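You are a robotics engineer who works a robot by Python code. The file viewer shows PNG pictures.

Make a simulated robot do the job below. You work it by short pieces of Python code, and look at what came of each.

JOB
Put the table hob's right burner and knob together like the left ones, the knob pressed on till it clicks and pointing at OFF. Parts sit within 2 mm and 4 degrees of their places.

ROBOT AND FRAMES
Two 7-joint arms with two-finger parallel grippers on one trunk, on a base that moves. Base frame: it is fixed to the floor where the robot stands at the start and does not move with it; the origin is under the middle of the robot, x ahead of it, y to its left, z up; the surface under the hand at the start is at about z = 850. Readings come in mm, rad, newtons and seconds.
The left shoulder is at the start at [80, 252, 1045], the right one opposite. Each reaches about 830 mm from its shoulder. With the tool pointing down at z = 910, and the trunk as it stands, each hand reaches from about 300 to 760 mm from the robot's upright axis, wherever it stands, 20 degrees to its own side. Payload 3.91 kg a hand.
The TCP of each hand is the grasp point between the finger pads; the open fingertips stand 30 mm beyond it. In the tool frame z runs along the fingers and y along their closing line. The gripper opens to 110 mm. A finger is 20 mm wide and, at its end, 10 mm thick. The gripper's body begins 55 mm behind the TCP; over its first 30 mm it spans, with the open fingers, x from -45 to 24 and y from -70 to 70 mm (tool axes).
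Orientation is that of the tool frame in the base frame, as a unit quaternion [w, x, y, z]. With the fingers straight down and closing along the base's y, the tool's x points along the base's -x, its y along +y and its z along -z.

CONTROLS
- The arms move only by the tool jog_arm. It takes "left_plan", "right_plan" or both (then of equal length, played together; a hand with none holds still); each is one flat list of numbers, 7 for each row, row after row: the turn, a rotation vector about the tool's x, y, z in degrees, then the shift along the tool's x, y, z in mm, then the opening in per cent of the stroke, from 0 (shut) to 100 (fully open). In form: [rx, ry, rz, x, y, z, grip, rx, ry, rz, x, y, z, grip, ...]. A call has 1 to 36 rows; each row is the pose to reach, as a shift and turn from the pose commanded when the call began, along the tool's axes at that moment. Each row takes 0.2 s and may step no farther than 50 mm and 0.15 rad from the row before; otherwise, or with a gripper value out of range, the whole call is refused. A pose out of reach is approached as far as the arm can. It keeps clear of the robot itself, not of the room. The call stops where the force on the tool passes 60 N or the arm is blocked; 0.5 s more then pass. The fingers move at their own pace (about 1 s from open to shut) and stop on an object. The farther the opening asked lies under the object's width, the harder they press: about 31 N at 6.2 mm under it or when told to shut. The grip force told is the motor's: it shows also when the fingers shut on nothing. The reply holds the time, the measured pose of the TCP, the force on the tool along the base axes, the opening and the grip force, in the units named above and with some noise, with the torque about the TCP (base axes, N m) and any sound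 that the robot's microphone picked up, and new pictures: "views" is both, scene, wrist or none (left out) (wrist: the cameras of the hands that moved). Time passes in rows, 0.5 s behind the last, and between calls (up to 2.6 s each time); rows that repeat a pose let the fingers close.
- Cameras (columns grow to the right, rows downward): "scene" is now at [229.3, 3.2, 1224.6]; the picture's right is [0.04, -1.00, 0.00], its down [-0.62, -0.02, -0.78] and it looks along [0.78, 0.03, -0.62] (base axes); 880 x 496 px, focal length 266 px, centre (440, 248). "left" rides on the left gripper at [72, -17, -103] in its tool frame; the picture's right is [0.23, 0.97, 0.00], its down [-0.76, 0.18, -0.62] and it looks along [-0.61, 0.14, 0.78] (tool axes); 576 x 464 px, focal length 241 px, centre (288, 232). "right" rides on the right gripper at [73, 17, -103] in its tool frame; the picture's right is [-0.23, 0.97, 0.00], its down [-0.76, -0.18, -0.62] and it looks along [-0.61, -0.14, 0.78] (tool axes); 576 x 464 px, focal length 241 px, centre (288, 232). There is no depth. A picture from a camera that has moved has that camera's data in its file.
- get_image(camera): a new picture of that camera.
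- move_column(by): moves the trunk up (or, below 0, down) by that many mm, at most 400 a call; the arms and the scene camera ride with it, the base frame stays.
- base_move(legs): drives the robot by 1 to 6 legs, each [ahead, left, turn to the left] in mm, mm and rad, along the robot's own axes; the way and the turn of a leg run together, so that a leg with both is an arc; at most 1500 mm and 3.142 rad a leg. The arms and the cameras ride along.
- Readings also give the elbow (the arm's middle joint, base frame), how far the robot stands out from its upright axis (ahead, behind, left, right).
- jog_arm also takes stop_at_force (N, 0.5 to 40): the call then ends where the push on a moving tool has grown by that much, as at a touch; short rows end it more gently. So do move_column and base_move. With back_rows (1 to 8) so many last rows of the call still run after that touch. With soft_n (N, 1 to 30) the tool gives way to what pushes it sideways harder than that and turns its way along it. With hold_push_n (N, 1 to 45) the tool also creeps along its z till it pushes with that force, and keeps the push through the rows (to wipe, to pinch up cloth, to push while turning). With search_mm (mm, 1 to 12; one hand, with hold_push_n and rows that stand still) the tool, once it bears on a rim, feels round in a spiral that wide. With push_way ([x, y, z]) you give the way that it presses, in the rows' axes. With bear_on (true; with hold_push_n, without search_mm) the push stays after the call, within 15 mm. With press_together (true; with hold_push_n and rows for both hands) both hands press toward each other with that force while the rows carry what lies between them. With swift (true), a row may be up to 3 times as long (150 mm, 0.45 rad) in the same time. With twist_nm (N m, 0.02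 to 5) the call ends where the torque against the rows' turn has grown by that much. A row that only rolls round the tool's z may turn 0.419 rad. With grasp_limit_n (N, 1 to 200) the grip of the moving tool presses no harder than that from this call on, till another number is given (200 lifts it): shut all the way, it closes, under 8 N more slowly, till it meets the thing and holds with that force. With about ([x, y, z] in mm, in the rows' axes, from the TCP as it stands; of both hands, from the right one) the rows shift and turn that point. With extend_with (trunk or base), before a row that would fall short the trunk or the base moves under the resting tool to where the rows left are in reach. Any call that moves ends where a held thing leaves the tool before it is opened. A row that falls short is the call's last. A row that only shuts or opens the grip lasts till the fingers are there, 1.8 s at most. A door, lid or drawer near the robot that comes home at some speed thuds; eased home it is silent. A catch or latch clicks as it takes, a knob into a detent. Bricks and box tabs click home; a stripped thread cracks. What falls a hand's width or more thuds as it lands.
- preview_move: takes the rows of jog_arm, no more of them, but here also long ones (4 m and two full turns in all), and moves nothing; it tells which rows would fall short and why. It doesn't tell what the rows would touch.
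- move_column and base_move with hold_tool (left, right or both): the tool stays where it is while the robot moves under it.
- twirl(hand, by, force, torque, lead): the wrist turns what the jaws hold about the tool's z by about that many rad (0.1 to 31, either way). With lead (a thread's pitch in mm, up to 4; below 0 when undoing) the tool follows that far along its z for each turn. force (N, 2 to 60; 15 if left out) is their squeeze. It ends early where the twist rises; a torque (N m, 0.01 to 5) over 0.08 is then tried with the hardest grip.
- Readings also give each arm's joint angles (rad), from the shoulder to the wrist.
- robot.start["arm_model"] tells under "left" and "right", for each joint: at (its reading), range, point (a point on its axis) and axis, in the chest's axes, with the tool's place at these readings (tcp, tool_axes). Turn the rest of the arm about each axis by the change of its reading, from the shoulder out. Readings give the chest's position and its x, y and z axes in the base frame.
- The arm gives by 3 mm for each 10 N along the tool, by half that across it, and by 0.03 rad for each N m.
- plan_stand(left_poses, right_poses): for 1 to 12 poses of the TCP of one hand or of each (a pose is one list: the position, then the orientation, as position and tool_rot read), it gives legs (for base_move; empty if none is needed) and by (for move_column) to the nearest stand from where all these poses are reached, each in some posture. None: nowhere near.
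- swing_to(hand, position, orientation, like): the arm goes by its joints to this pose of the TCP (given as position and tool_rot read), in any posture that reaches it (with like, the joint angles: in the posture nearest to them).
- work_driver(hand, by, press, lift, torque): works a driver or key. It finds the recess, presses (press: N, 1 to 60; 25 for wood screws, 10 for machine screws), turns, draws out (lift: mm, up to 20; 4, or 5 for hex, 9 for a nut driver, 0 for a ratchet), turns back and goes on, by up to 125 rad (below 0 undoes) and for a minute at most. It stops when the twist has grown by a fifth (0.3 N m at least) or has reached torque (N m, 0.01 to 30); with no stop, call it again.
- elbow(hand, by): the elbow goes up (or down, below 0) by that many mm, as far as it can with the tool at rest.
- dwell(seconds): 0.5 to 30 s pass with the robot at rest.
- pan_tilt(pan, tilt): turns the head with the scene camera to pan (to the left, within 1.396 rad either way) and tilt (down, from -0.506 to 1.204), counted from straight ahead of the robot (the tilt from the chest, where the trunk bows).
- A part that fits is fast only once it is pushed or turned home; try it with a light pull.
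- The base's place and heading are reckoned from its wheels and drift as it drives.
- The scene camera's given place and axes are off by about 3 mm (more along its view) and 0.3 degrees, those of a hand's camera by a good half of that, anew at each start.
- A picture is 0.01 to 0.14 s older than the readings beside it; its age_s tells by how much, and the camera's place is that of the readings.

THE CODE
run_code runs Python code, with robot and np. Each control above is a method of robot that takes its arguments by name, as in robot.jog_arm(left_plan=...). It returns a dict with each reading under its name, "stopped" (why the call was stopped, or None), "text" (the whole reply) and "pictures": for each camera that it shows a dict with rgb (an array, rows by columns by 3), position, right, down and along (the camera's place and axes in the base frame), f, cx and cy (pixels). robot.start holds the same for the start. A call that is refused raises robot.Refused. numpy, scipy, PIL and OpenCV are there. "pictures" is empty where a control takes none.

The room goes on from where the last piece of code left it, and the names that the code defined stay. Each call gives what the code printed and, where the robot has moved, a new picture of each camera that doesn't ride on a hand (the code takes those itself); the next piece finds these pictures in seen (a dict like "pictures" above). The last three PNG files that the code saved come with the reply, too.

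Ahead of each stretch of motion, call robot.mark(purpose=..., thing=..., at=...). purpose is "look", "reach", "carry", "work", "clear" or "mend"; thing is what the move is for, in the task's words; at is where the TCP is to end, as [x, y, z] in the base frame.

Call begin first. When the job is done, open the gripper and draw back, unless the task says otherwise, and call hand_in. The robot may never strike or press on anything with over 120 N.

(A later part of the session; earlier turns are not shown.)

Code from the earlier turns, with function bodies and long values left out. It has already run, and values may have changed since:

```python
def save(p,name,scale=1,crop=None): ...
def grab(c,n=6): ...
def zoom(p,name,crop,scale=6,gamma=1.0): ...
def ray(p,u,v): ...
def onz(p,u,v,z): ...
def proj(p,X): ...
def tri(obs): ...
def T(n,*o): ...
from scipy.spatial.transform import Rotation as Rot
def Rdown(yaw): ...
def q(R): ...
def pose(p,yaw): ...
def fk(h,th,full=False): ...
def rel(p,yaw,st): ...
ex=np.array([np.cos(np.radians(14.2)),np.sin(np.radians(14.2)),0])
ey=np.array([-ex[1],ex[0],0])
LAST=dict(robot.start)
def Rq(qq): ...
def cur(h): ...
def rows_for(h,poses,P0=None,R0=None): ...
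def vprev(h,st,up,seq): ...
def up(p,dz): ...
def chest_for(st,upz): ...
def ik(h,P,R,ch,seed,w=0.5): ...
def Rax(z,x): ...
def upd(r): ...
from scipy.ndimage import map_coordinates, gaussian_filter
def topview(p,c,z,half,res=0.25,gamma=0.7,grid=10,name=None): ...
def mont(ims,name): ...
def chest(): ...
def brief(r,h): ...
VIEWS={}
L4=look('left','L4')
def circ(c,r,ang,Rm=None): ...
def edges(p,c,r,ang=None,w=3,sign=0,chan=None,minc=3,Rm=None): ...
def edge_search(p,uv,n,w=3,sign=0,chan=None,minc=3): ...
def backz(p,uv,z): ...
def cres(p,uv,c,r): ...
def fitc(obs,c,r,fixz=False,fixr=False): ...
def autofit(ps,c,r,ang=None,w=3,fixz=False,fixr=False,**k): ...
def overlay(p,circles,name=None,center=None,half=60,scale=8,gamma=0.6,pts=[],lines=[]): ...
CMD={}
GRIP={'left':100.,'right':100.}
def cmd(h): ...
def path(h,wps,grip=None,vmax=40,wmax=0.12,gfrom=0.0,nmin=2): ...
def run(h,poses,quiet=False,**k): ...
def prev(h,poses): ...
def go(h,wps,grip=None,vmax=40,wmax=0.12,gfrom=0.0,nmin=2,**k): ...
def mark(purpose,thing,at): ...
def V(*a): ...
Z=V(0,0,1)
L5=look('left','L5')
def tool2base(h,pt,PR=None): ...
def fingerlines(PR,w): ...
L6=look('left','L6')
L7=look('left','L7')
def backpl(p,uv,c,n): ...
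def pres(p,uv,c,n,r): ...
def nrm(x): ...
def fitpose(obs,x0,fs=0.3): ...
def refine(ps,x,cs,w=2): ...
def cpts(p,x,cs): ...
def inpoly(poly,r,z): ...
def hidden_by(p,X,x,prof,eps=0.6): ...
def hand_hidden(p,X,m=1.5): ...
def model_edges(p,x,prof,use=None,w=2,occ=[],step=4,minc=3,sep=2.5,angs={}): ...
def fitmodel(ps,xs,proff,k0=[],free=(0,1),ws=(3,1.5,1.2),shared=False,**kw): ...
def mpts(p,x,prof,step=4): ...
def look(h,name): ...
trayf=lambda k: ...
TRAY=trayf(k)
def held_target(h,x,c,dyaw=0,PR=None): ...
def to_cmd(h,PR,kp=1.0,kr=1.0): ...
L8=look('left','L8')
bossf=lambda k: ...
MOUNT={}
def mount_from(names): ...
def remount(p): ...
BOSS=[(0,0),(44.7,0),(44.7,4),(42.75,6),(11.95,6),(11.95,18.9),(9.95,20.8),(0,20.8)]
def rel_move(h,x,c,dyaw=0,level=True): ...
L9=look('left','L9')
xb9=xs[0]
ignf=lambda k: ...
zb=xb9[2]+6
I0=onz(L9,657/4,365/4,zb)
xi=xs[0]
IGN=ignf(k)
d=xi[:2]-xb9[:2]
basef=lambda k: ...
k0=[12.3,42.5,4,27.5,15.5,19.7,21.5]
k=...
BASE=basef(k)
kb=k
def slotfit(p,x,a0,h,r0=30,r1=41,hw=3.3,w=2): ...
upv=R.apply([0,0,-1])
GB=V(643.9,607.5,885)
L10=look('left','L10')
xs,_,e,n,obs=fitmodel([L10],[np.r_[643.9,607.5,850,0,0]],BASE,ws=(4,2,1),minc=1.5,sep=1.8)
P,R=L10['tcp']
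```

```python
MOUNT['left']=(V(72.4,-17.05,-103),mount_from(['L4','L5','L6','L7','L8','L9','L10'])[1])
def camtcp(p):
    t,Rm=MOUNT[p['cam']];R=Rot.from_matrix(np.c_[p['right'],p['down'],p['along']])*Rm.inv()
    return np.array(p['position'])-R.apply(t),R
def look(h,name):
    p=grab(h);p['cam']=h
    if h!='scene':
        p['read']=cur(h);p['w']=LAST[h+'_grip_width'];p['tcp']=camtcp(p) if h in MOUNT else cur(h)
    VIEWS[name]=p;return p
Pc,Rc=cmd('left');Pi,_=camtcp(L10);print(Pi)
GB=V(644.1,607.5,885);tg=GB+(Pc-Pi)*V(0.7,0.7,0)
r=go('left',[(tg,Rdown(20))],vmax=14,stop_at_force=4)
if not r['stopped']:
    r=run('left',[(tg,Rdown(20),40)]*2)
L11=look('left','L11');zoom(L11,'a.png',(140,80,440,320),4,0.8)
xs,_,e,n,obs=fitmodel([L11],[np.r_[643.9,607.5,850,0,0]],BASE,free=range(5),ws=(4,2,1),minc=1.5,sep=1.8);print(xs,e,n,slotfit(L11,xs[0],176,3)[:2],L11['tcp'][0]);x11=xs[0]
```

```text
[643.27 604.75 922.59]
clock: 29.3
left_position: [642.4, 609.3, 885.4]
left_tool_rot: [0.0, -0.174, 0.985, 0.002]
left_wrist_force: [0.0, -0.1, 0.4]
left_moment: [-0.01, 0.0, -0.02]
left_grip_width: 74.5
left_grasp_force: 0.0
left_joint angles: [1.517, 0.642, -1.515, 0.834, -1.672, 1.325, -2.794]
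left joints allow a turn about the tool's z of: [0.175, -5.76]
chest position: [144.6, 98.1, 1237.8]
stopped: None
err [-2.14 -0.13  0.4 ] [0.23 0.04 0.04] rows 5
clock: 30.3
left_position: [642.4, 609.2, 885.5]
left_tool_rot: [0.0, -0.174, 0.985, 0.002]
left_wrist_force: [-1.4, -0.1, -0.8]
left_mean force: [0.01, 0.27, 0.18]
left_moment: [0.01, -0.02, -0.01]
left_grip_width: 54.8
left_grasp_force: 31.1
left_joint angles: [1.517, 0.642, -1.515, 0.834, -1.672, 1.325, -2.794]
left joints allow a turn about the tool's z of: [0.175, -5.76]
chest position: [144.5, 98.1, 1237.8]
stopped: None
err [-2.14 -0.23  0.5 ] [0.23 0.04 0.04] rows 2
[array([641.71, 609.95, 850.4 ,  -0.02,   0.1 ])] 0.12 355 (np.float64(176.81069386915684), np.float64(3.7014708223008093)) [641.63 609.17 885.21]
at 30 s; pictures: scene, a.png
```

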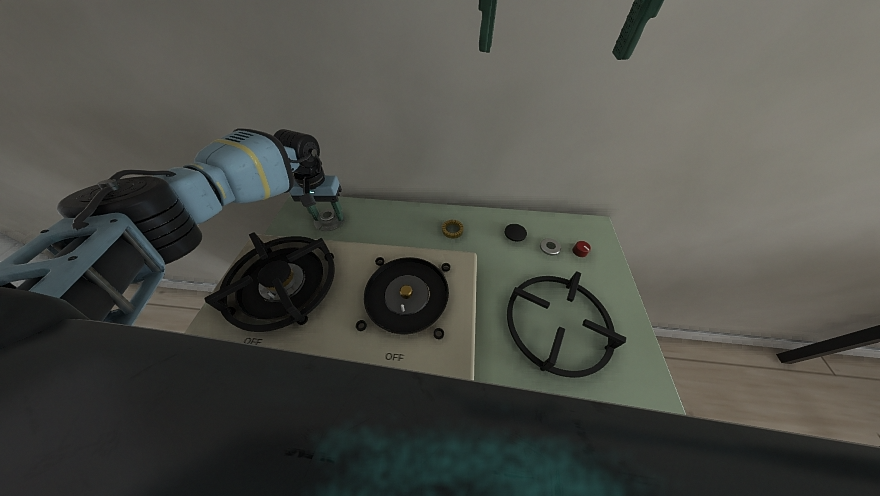

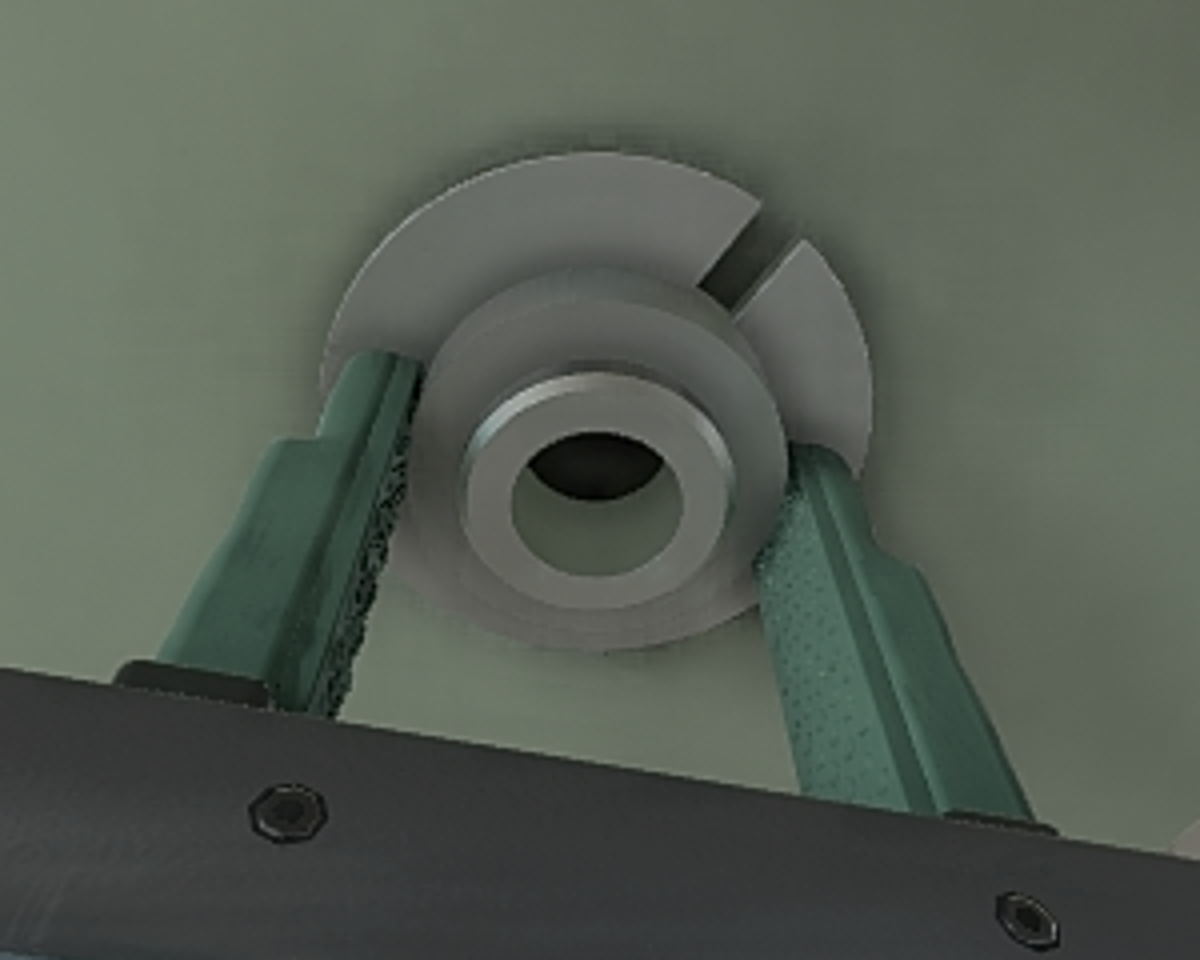

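```python
BC=V(471.7,284.8,920)
dy=194.25-176.8
a=rel_move('left',x11,BC+Z*35,dyaw=dy);a=(a[0]+V(-1.8,0,0.7),a[1]);print(a[0])
Pc,Rc=cmd('left')
mark('carry','burner base',[BC[0],BC[1],961])
r=go('left',[(Pc+Z*35,Rc),(Pc+V(-20,-45,110),Rdown(23)),(V(540,410,1012),Rdown(32)),a],vmax=34)
L12=look('left','L12');zoom(L12,'a.png',(110,20,470,320),4,0.7);print(L12['tcp'][0])
```

```text
[472.71 285.11 990.31]
clock: 33.6
left_position: [471.8, 282.3, 991.0]
left_tool_rot: [0.002, -0.323, 0.946, 0.004]
left_wrist_force: [-0.5, -0.5, -0.9]
left_moment: [0.01, 0.01, 0.03]
left_grip_width: 54.8
left_grasp_force: 31.3
left_joint angles: [1.639, 0.609, -1.555, 2.114, -1.737, 1.58, -1.185]
left joints allow a turn about the tool's z of: [1.745, -4.189]
chest position: [144.8, 98.1, 1237.6]
stopped: None
err [-0.91 -2.81  0.69] [0.46 0.02 0.25] rows 15
[471.75 282.62 990.2 ]
at 34 s; pictures: scene, a.png
```

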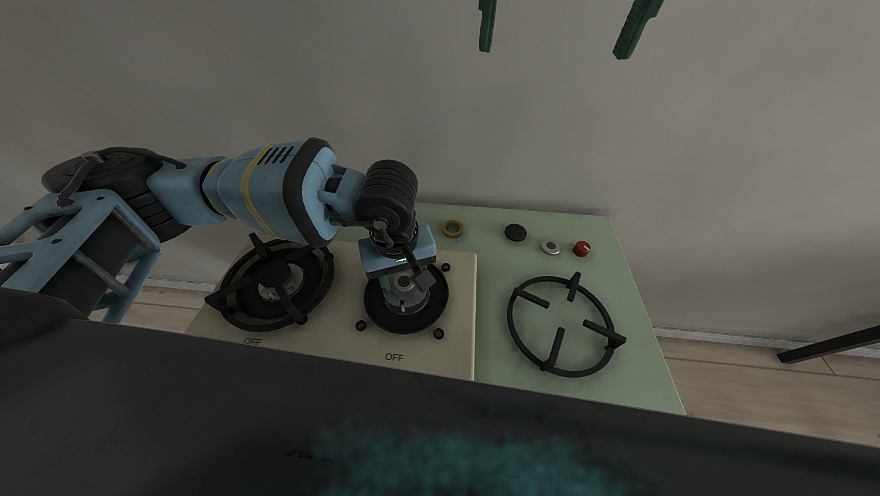

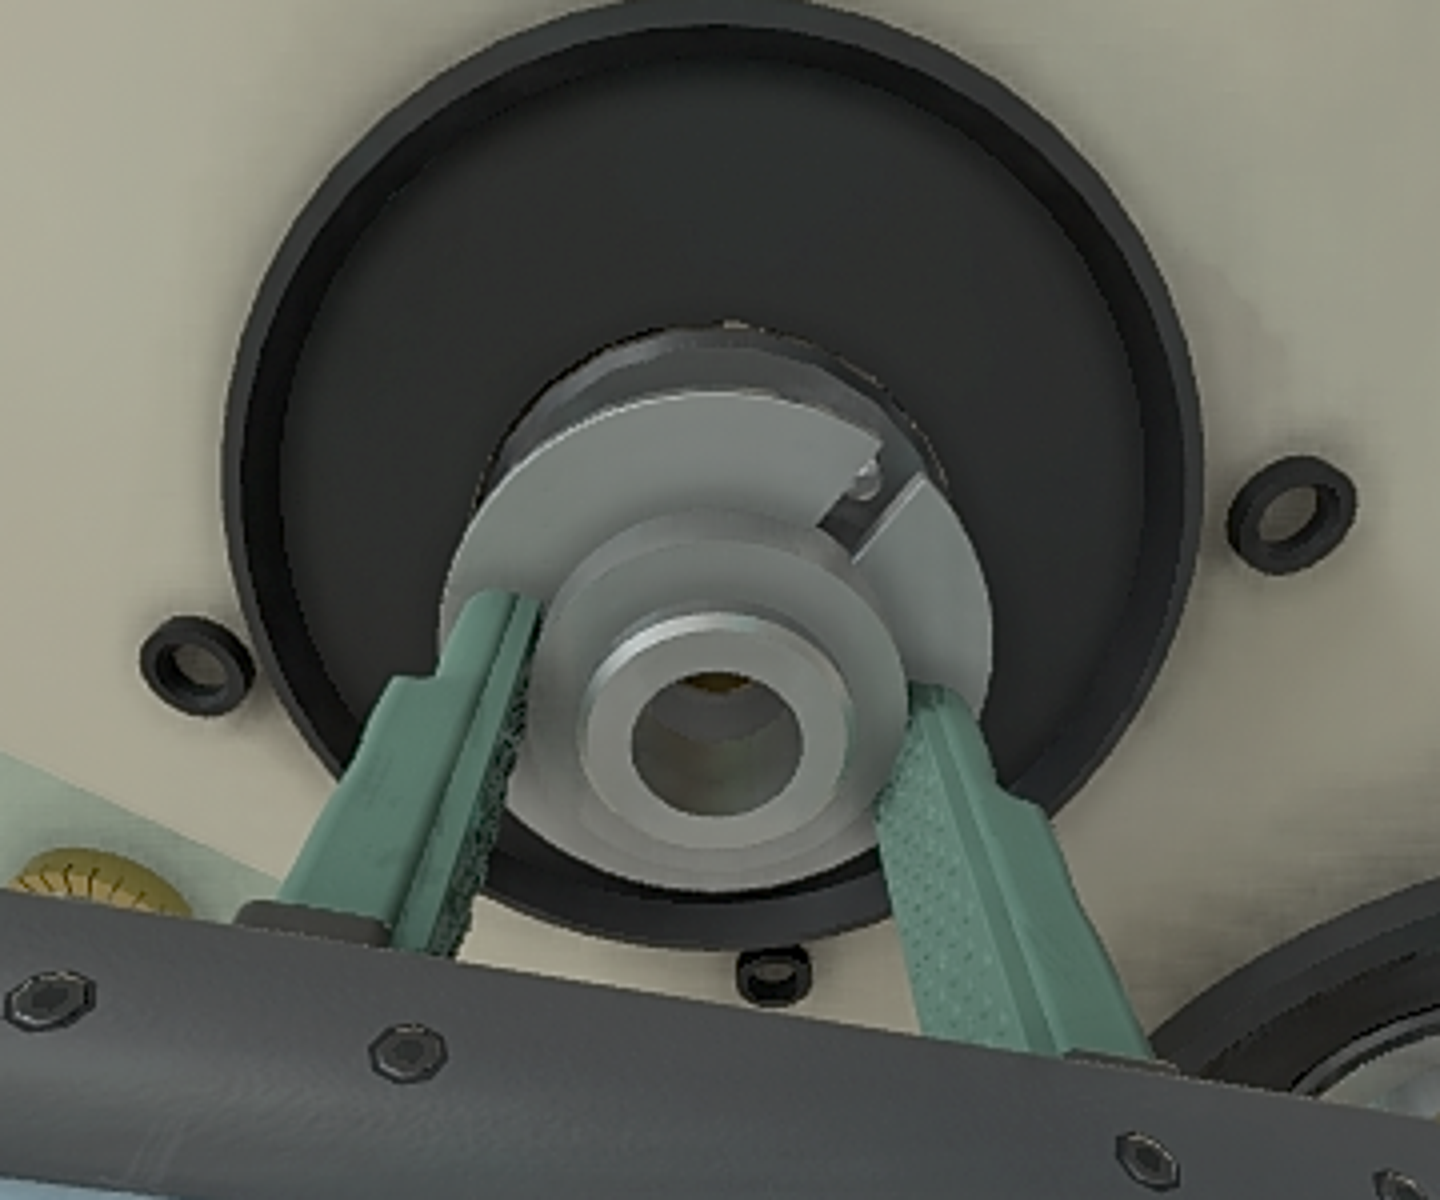

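```python
def meas_base(p,z):
    xs,_,e,n,obs=fitmodel([p],[np.r_[p['tcp'][0]+V(0,0.8,-34.8),0,0]],BASE,free=range(5),ws=(4,2,1),minc=1.5,sep=1.8);xh=xs[0];print('base',xh,e,n)
    xs,_,e,n,obs=fitmodel([p],[np.r_[BC,0,0]],TRAY,free=range(3),use=[2,3,4],ws=(5,2,1),occ=[(xh,BASE)],minc=2);xt=xs[0];print('tray',xt,e,n)
    xs,_,e,n,obs=fitmodel([p],[xt],TRAY,free=range(5),use=[2,3,4],ws=(2,1),occ=[(xh,BASE)],minc=2);print('tray5',xs[0],e,n)
    return xh,xt
xh,xt=meas_base(L12,955)
print(slotfit(L12,xh,194.3,3,29.5,34)[:2])
xs,_,e,n,obs=fitmodel([L12],[xt],BOSS,use=[3],ws=(2,1),occ=[(xh,BASE)],minc=1.5,step=2,sep=1.5);print('boss',xs[0],e,n);xb=xs[0]
xi=xb+np.r_[35.92*np.cos(np.radians(194.25)),35.92*np.sin(np.radians(194.25)),6,0,0]
overlay(L12,[],'a.png',center=(292,155),half=70,scale=9,gamma=.7,pts=mpts(L12,xb,BOSS)+mpts(L12,xi,IGN,15)[1:])
for c in [(384,338),(420,196),(560,232),(524,373)]:
    try: print(fitmodel([L12],[np.r_[c,xt[2],0,0]],lambda k:[(k[0],0),(k[1],0),(k[1],k[2]),(k[0],k[2])],[6.4,9.8,5],ws=(4,2,1),minc=1.5,sep=1.5,step=8)[:4])
    except Exception as ex_: print(c,'n/a')
```

```text
base [471.77 283.49 955.35   0.17  -0.19] 0.12 378
tray [472.43 283.79 919.92   0.     0.  ] 0.11 169
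tray5 [472.41 283.81 919.93  -0.1   -0.04] 0.1 169
(np.float64(194.60569651201376), np.float64(3.6804916565060717))
boss [471.96 284.46 919.92   0.     0.  ] 0.15 57
([array([383.77, 337.26, 919.92,   0.  ,   0.  ])], array([5.66, 9.76, 4.12]), 0.13, 103)
([array([420.  , 196.  , 919.92,   0.  ,   0.  ])], array([6.4, 9.8, 5. ]), 0.0, 3)
([array([560.42, 231.56, 919.92,   0.  ,   0.  ])], array([5.61, 9.8 , 4.06]), 0.1, 91)
([array([528.22, 377.92, 919.92,   0.  ,   0.  ])], array([ 6.4 , 13.24,  0.05]), 0.14, 19)
at 34 s; pictures: a.png
```

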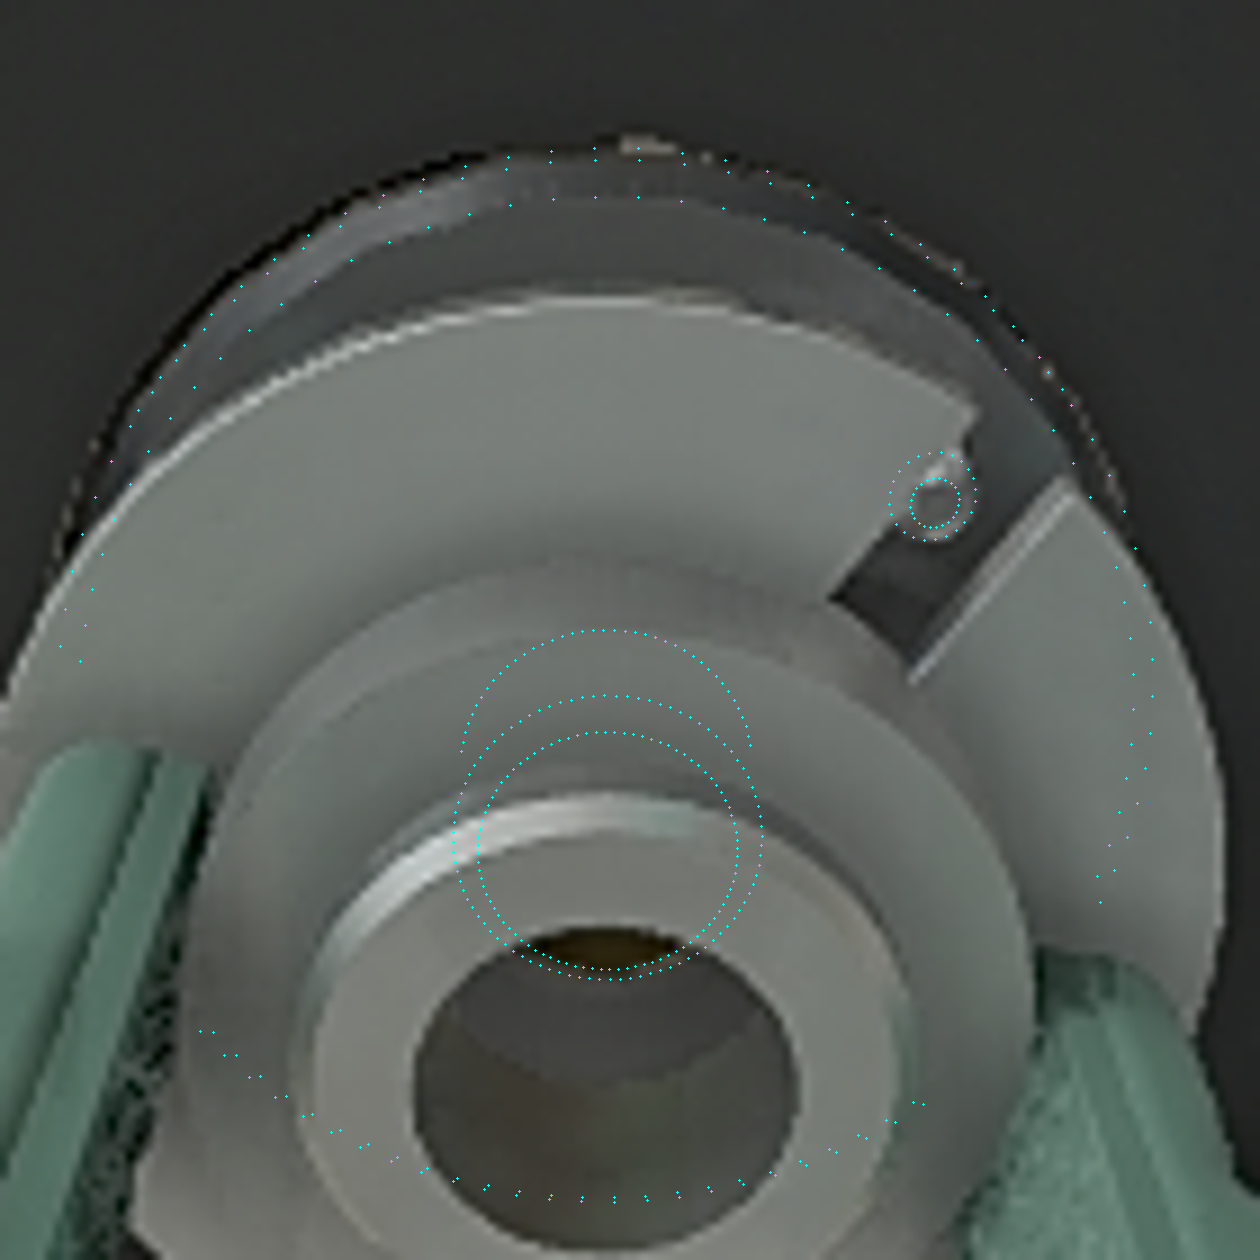

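```python
BC=V(472.05,284.45,920)
a=rel_move('left',xh,(BC[0],BC[1],951),dyaw=-0.3);g=GRIP['left']
ps=[(a[0]-Z*d,a[1],g) for d in (0,3,6,9,11,13,16,19,22,23.5,25,26,27,28)]
r=run('left',ps,stop_at_force=5)
L13=look('left','L13');zoom(L13,'a.png',(110,20,470,320),4,0.7);print(L13['tcp'][0])
xh,xt=meas_base(L13,926)
```

```text
clock: 36.6
left_position: [472.2, 284.6, 961.6]
left_tool_rot: [-0.003, -0.321, 0.947, 0.002]
left_wrist_force: [-2.8, 0.2, -0.1]
left_moment: [0.02, -0.01, 0.02]
left_grip_width: 54.8
left_grasp_force: 30.9
left_joint angles: [1.588, 0.609, -1.588, 2.082, -1.794, 1.539, -1.211]
left joints allow a turn about the tool's z of: [1.745, -4.363]
chest position: [145.3, 99.3, 1238.8]
stopped in row 13 (left hand): the force on the tool changed by as much as was asked; the commanded pose now lies on the row's line, as far along as the tool got
stopped: stopped in row 13 (left hand): the force on the tool changed by as much as was asked; the commanded pose now lies on the row's line, as far along as the tool got
err [-0.91 -1.58  3.65] [0.23 0.29 0.3 ] rows 14
[472.51 284.35 960.4 ]
base [472.35 285.16 925.49   0.17  -0.07] 0.11 358
tray [472.14 284.58 919.02   0.     0.  ] 0.11 151
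tray5 [472.14 284.58 919.02  -0.03   0.01] 0.11 151
at 37 s; pictures: scene, a.png
```

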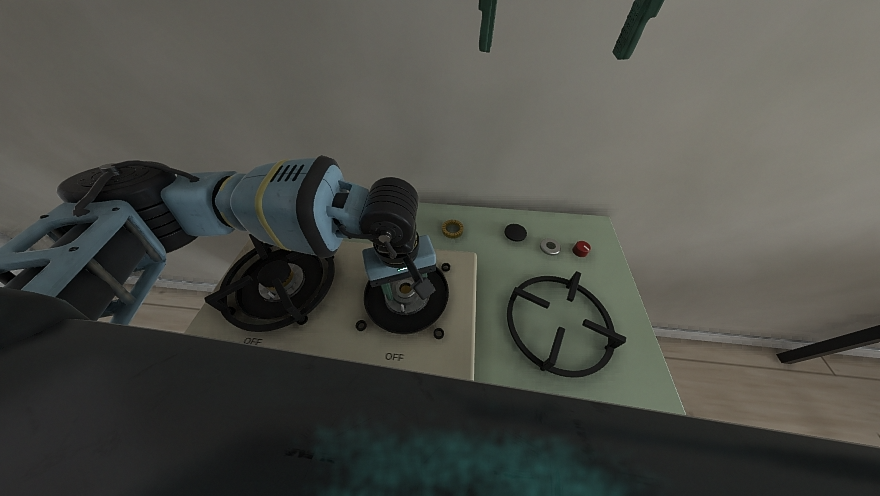

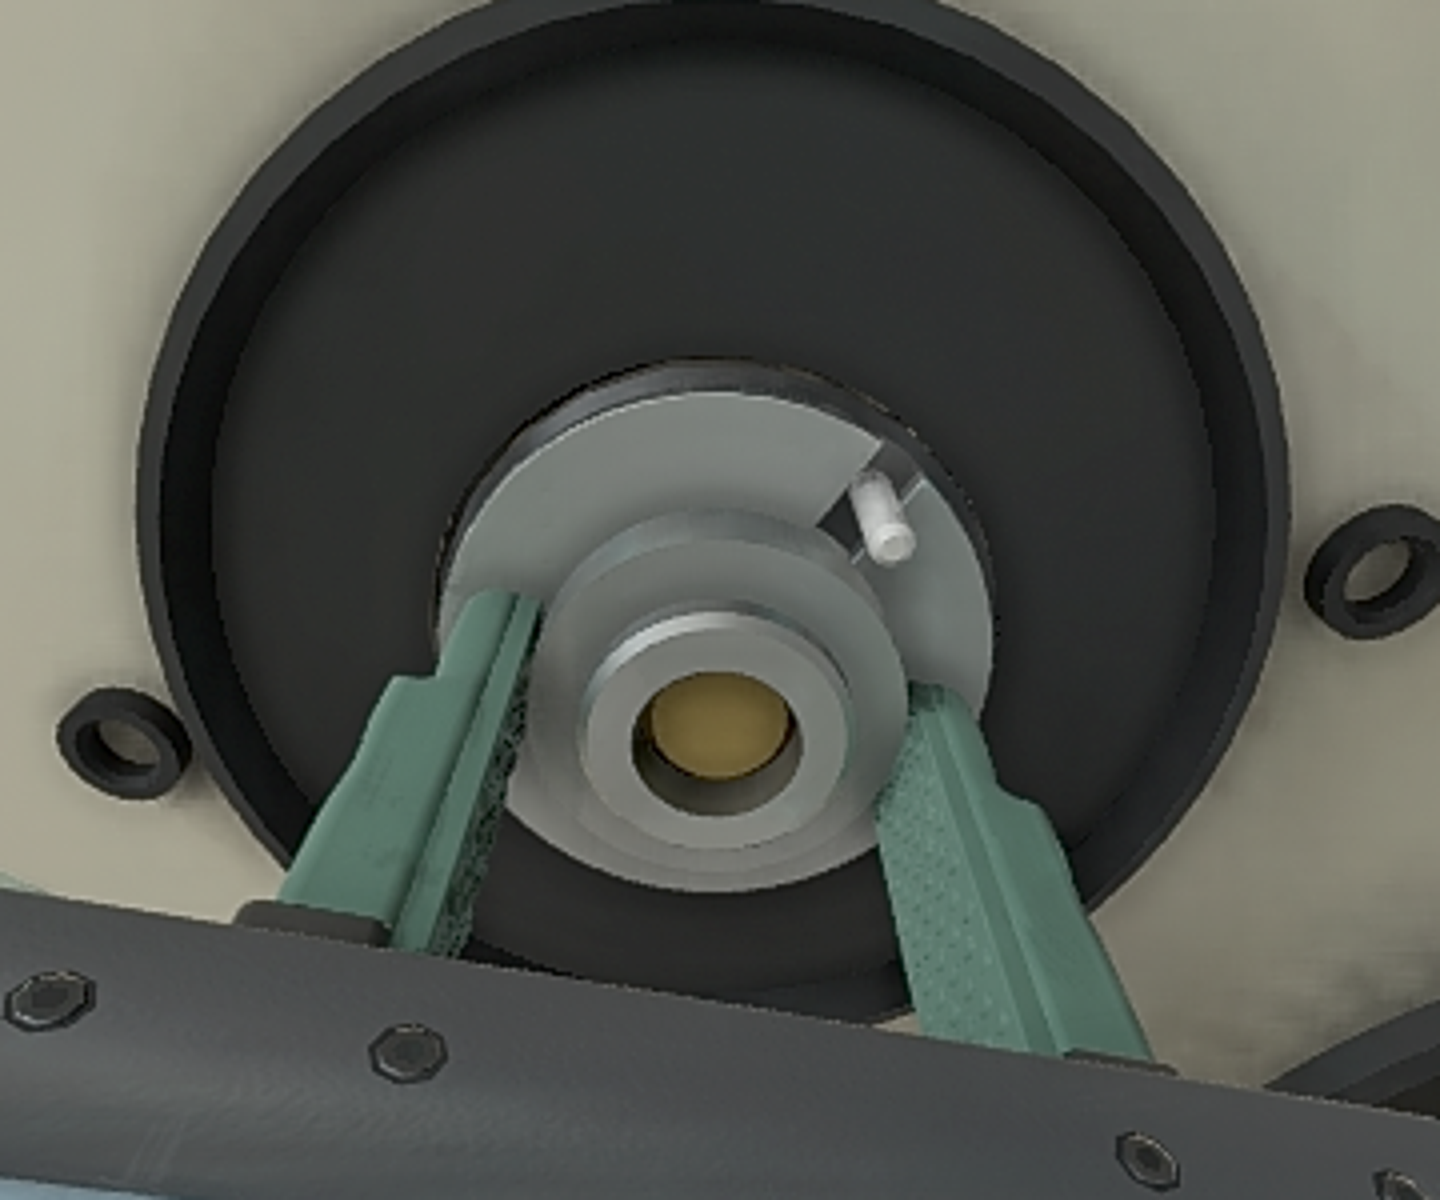

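```python
ringf=lambda k:[(k[0],0),(k[1],0),(k[1],k[2]),(k[0],k[2])]
c=onz(L4,187/2.5,333/2.5,862);print(c)
xs,k,e,n,obs=fitmodel([L4],[np.r_[c[:2],850,0,0]],ringf,[20.5,30,12],ws=(3,2,1),minc=2);print(xs,k,e,n)
GC=V(xs[0][0],xs[0][1],883)
assert np.linalg.norm(GC[:2]-[726,268])<8
P,R=cur('left');CMD['left']=(V(a[0][0],a[0][1],P[2]-0.5),a[1])
P,R=cmd('left')
mark('clear','burner base',P+Z*35)
run('left',[(P,R,64)],quiet=True)
mark('reach','flame crown',GC)
r=go('left',[(P+Z*35,R),(V(600,278,1015),Rdown(24)),(V(715,270,985),Rdown(10)),(GC+V(1,1.5,38),Rdown(8))],grip=72,gfrom=0.3,vmax=38)
L14=look('left','L14');zoom(L14,'a.png',(110,20,470,320),4,0.8);print(L14['tcp'][0])
xs,k,e,n,obs=fitmodel([L14],[np.r_[GC[:2],850,0,0]],ringf,k,ws=(4,2,1),minc=2);print(xs,k,e,n)
```

```text
[721.74 268.49 862.  ]
[array([725.74, 267.7 , 850.  ,   0.  ,   0.  ])] [20.37 29.13 12.21] 0.14 244
clock: 40.1
left_position: [727.2, 269.5, 920.3]
left_tool_rot: [-0.001, -0.073, 0.997, 0.003]
left_wrist_force: [-0.1, 0.5, 0.2]
left_moment: [0.01, 0.0, -0.02]
left_grip_width: 78.7
left_grasp_force: 0.1
left_joint angles: [1.6, -0.065, -1.557, 0.552, -1.709, 1.408, -2.573]
left joints allow a turn about the tool's z of: [0.349, -5.585]
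chest position: [144.7, 99.4, 1239.4]
stopped: None
err [ 0.46  0.3  -0.7 ] [0.34 0.14 0.38] rows 12
[728.37 268.8  920.17]
[array([726.76, 268.85, 850.  ,   0.  ,   0.  ])] [20.35 29.03 12.14] 0.12 228
at 40 s; pictures: scene, a.png
```

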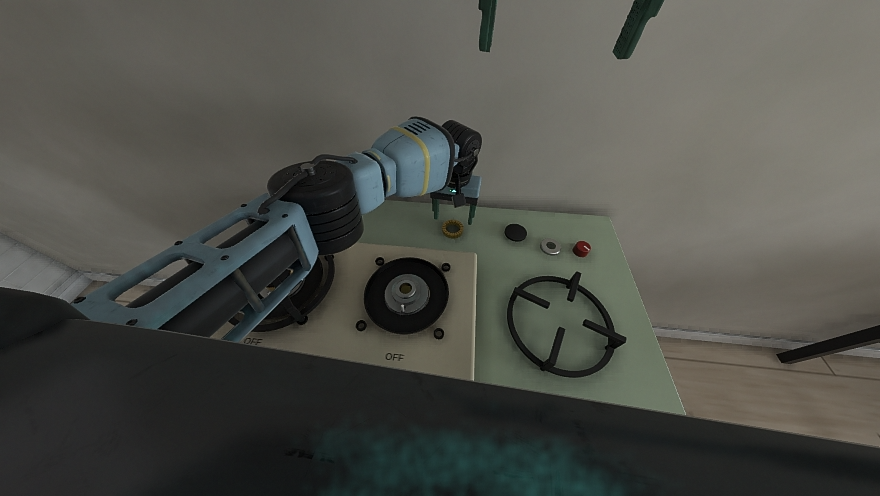

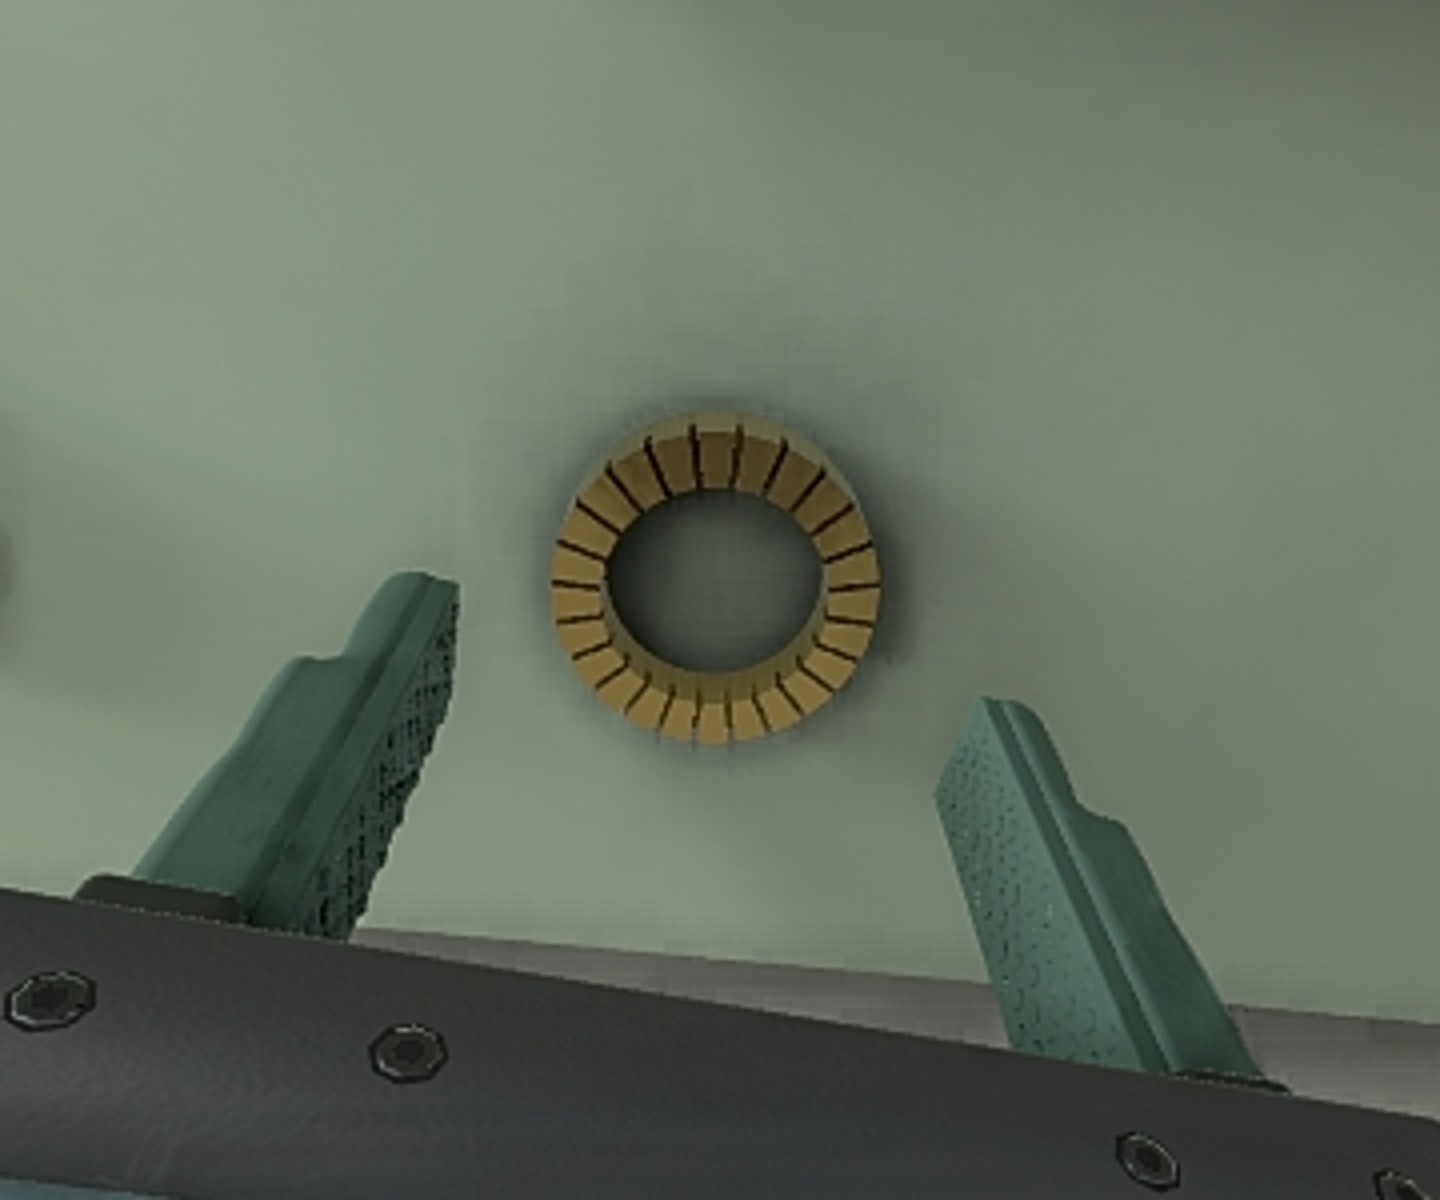

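```python
CROWN=ringf(k);xc=xs[0]
Pc,Rc=cmd('left');Pi=(L14['tcp'][0]+L14['read'][0])/2
tg=V(xc[0],xc[1],882.6)+(Pc-Pi)*V(0.7,0.7,0.5)
r=go('left',[(tg,Rc)],vmax=14,stop_at_force=4)
if not r['stopped']:
    r=run('left',[(tg,Rc,42)]*2)
L15=look('left','L15');zoom(L15,'a.png',(140,80,440,320),4,0.8)
xs,_,e,n,obs=fitmodel([L15],[np.r_[L15['tcp'][0][:2],850,0,0]],CROWN,free=range(5),ws=(4,2,1),minc=1.5,sep=1.8);print(xs,e,n,L15['tcp'][0]);x15=xs[0]
def phase(p,c,r,a0=0,a1=360):
    a=np.arange(a0,a1,0.5);uv=proj(p,circ(c,r,a));g=map_coordinates(p['rgb'][...,0].astype(float),[uv[:,1]-.5,uv[:,0]-.5],order=1)
    g=gaussian_filter(g,12)-g;s=(g*np.exp(1j*np.radians(a)*24)).mean();return np.degrees(np.angle(s))/24%15,abs(s)
print('held',phase(L15,x15[:3]+Z*12,25))
for p in (L7,L8):
    xs,_,e,n,obs=fitmodel([p],[np.r_[(BC+ey*284)[:2],920,0,0]],TRAY,use=[2,3,4],ws=(8,4,2,1),angs={i:(230,320) for i in(2,3,4)});print(xs,e,n,(xs[0][:3]-BC)@ey,(xs[0][:3]-BC)@ex)
    print(phase(p,xs[0][:3]+Z*(21+10),29,225,290))
overlay(L7,[],'b.png',center=(490,210),half=85,scale=6,pts=mpts(L7,xs[0],TRAY)+mpts(L7,xs[0]+[0,0,21,0,0],CROWN));
```

```text
clock: 42.1
left_position: [726.2, 268.6, 882.7]
left_tool_rot: [-0.001, -0.073, 0.997, 0.003]
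left_wrist_force: [0.0, -0.1, 0.4]
left_moment: [0.0, -0.03, 0.0]
left_grip_width: 78.7
left_grasp_force: 0.0
left_joint angles: [1.543, -0.131, -1.567, 0.405, -1.717, 1.344, -2.646]
left joints allow a turn about the tool's z of: [0.349, -5.585]
chest position: [144.9, 99.2, 1239.4]
stopped: None
err [ 0.17 -0.28 -0.28] [0.34 0.14 0.38] rows 5
clock: 43.1
left_position: [726.2, 268.6, 882.8]
left_tool_rot: [-0.001, -0.073, 0.997, 0.003]
left_wrist_force: [-0.1, 0.2, -0.7]
left_mean force: [0.0, 0.35, 0.06]
left_moment: [0.05, -0.03, 0.01]
left_grip_width: 57.3
left_grasp_force: 30.7
left_joint angles: [1.543, -0.131, -1.569, 0.405, -1.717, 1.344, -2.644]
left joints allow a turn about the tool's z of: [0.349, -5.585]
chest position: [144.9, 99.3, 1239.4]
stopped: None
err [ 0.17 -0.28 -0.18] [0.34 0.14 0.38] rows 2
[array([726.03, 270.02, 850.68,   0.06,   0.25])] 0.18 226 [726.22 269.42 883.09]
held (np.float64(13.588945130547094), np.float64(7.7950680893687085))
[array([403.8 , 568.93, 920.  ,   0.  ,   0.  ])] 0.69 15 292.5333272723734 3.625697492518664
(np.float64(12.056815654669967), np.float64(0.1353380739030756))
[array([405.13, 567.56, 920.  ,   0.  ,   0.  ])] 0.35 8 290.8776477196324 4.575049989315882
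(np.float64(0.0), np.float64(0.0))
at 43 s; pictures: scene, a.png, b.png
```

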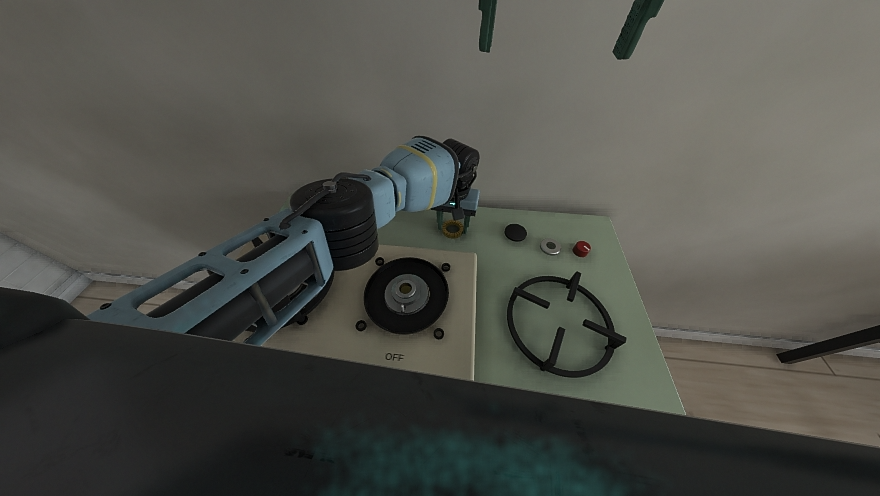

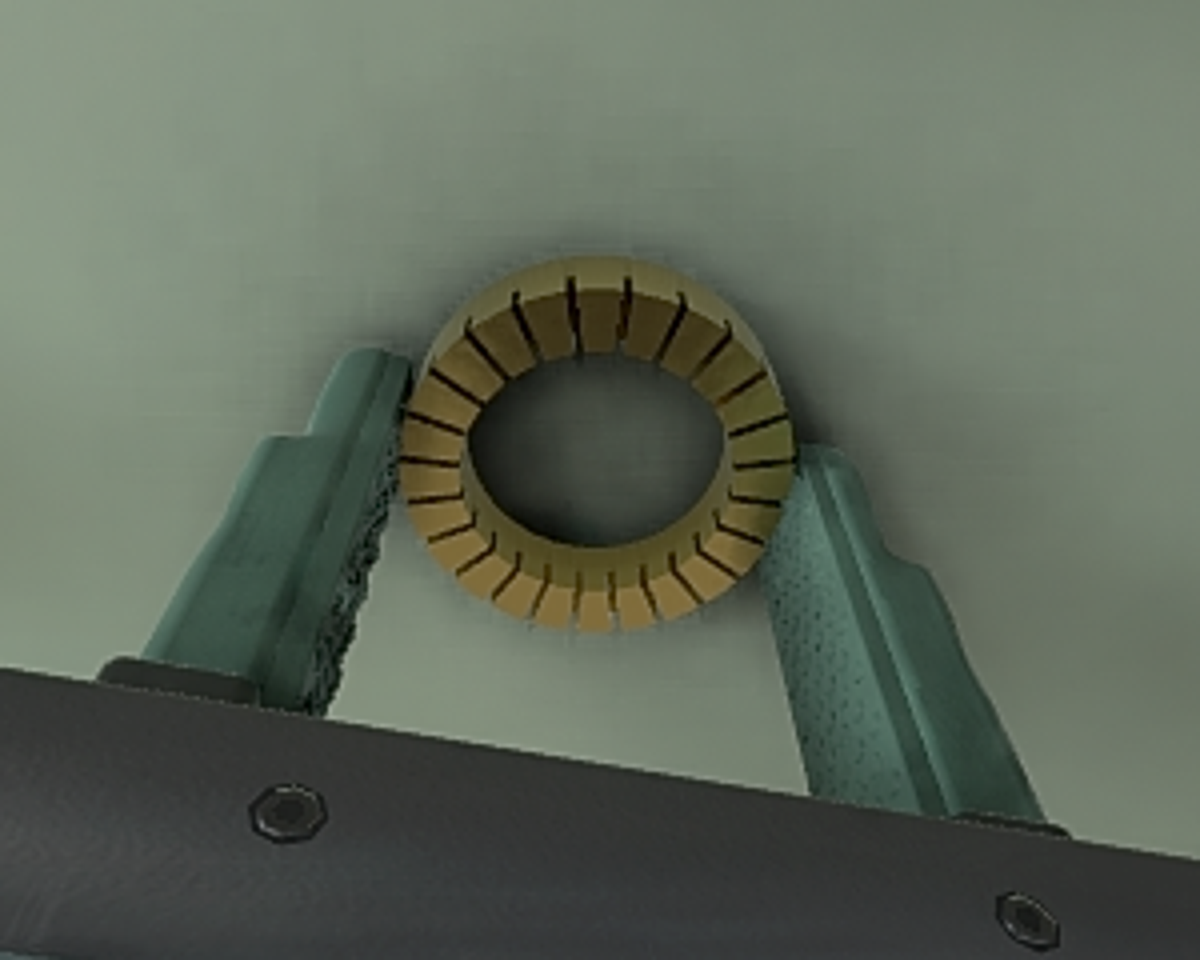

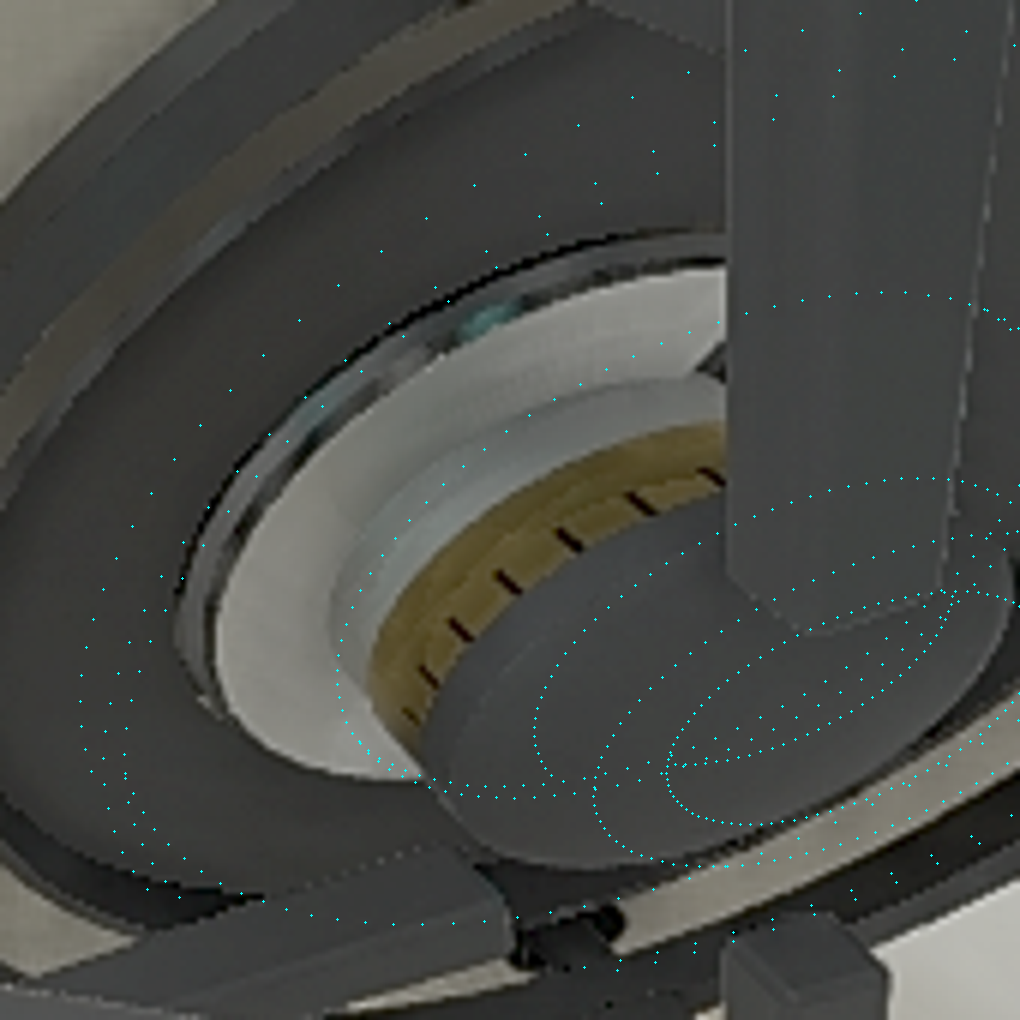

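```python
pix=np.array([(720,268),(600,282),(450,348),(320,447),(240,560),(218,650),(250,738),(330,773)])/6+[405,125]
x,e,n=fitc([(L7,pix)],(410,540,929),42.9,fixz=True,fixr=True);print(x,e,(x[:3]-BC)@ey,(x[:3]-BC)@ex)
xl=np.r_[x[:2],920,0,0]
xs,_,e,n,obs=fitmodel([L7],[xl+[0,0,21,0,0]],CROWN,use=[1],angs={1:(205,320)});print(xs,e,n)
print(phase(L7,xs[0][:3]+Z*10,29,210,300),phase(L7,xl[:3]+Z*31,29,210,300))
capf=lambda k:[(0,0),(k[0],0),(k[0],k[1]),(k[2],k[3]),(0,k[3])]
xs2,k,e,n,obs=fitmodel([L7],[xl+[0,0,33,0,0]],capf,[30,4.5,28.5,6],free=[],minc=1);print(k,e,n)
overlay(L7,[],'b.png',center=(490,210),half=85,scale=6,pts=mpts(L7,xl,TRAY)+mpts(L7,xs[0],CROWN)[1:3]+mpts(L7,xs2[0],capf(k)));
```

```text
[410.43 538.15 929.    42.9 ] 0.6742851847481565 261.0627730587621 2.500839289436342
[array([410.46, 539.01, 941.  ,   0.  ,   0.  ])] 0.06 28
(np.float64(2.6217473836868055), np.float64(3.7858143295776836)) (np.float64(2.8166706069160052), np.float64(3.683272586558564))
[29.16  4.5  29.67  7.77] 0.16 78
at 43 s; pictures: b.png
```

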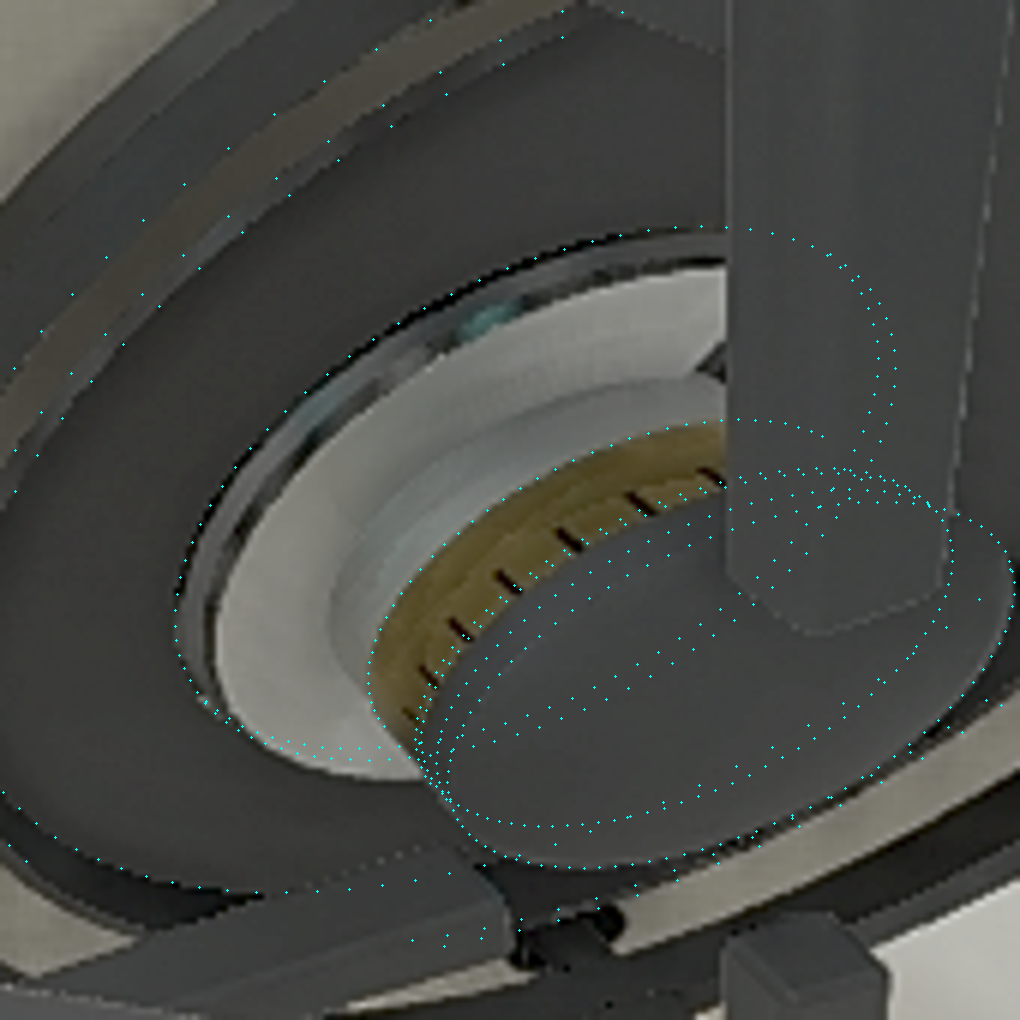

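```python
a=rel_move('left',x15,BC+Z*33,dyaw=19.1);a=(a[0]+V(0.8,1.8,0),a[1]);print(a[0])
Pc,Rc=cmd('left')
mark('carry','flame crown',[BC[0],BC[1],973.5])
r=go('left',[(Pc+Z*35,Rc),(Pc+V(-35,2,108),Rdown(12)),(V(550,280,1008),Rdown(22)),a],vmax=34)
L16=look('left','L16');zoom(L16,'a.png',(110,20,470,320),4,0.7);print(L16['tcp'][0])
def meas_held(p,prof,off,others=[],**k):
    xs,_,e,n,obs=fitmodel([p],[np.r_[p['tcp'][0]+off,0,0]],prof,free=range(5),ws=(4,2,1),minc=1.5,sep=1.8,**k);xh=xs[0];print('held',xh,e,n)
    occ=[(xh,prof),(np.r_[BC+Z*6,0,0],BASE)]+others
    xs,_,e,n,obs=fitmodel([p],[np.r_[BC,0,0]],TRAY,free=range(3),use=[2,3,4],ws=(5,2,1),occ=occ,minc=2);xt=xs[0];print('tray',xt,e,n)
    xs,_,e,n,obs=fitmodel([p],[xt+[0,0,6,0,0]],BASE,ws=(2,1),occ=[(xh,prof)]+others,minc=1.5,sep=1.8);xb=xs[0];print('base',xb,e,n)
    return xh,xt,xb
xh,xt,xb=meas_held(L16,CROWN,V(-0.3,0.6,-32.4))
```

```text
[473.07 285.15 985.3 ]
clock: 45.9
left_position: [470.7, 281.4, 986.2]
left_tool_rot: [0.0, -0.235, 0.972, -0.001]
left_wrist_force: [0.7, -2.0, -0.8]
left_moment: [-0.01, 0.0, 0.01]
left_grip_width: 57.3
left_grasp_force: 30.7
left_joint angles: [1.623, 0.609, -1.552, 2.114, -1.751, 1.573, -1.368]
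left joints allow a turn about the tool's z of: [1.571, -4.363]
chest position: [145.0, 99.3, 1239.4]
stopped: None
err [-2.37 -3.75  0.9 ] [-0.14  0.23  0.08] rows 12
[469.85 282.94 985.78]
held [469.75 283.33 953.33  -0.4   -0.48] 0.16 213
tray [471.63 285.89 920.11   0.     0.  ] 0.11 171
base [471.87 286.5  926.11   0.     0.  ] 0.19 183
at 46 s; pictures: scene, a.png
```

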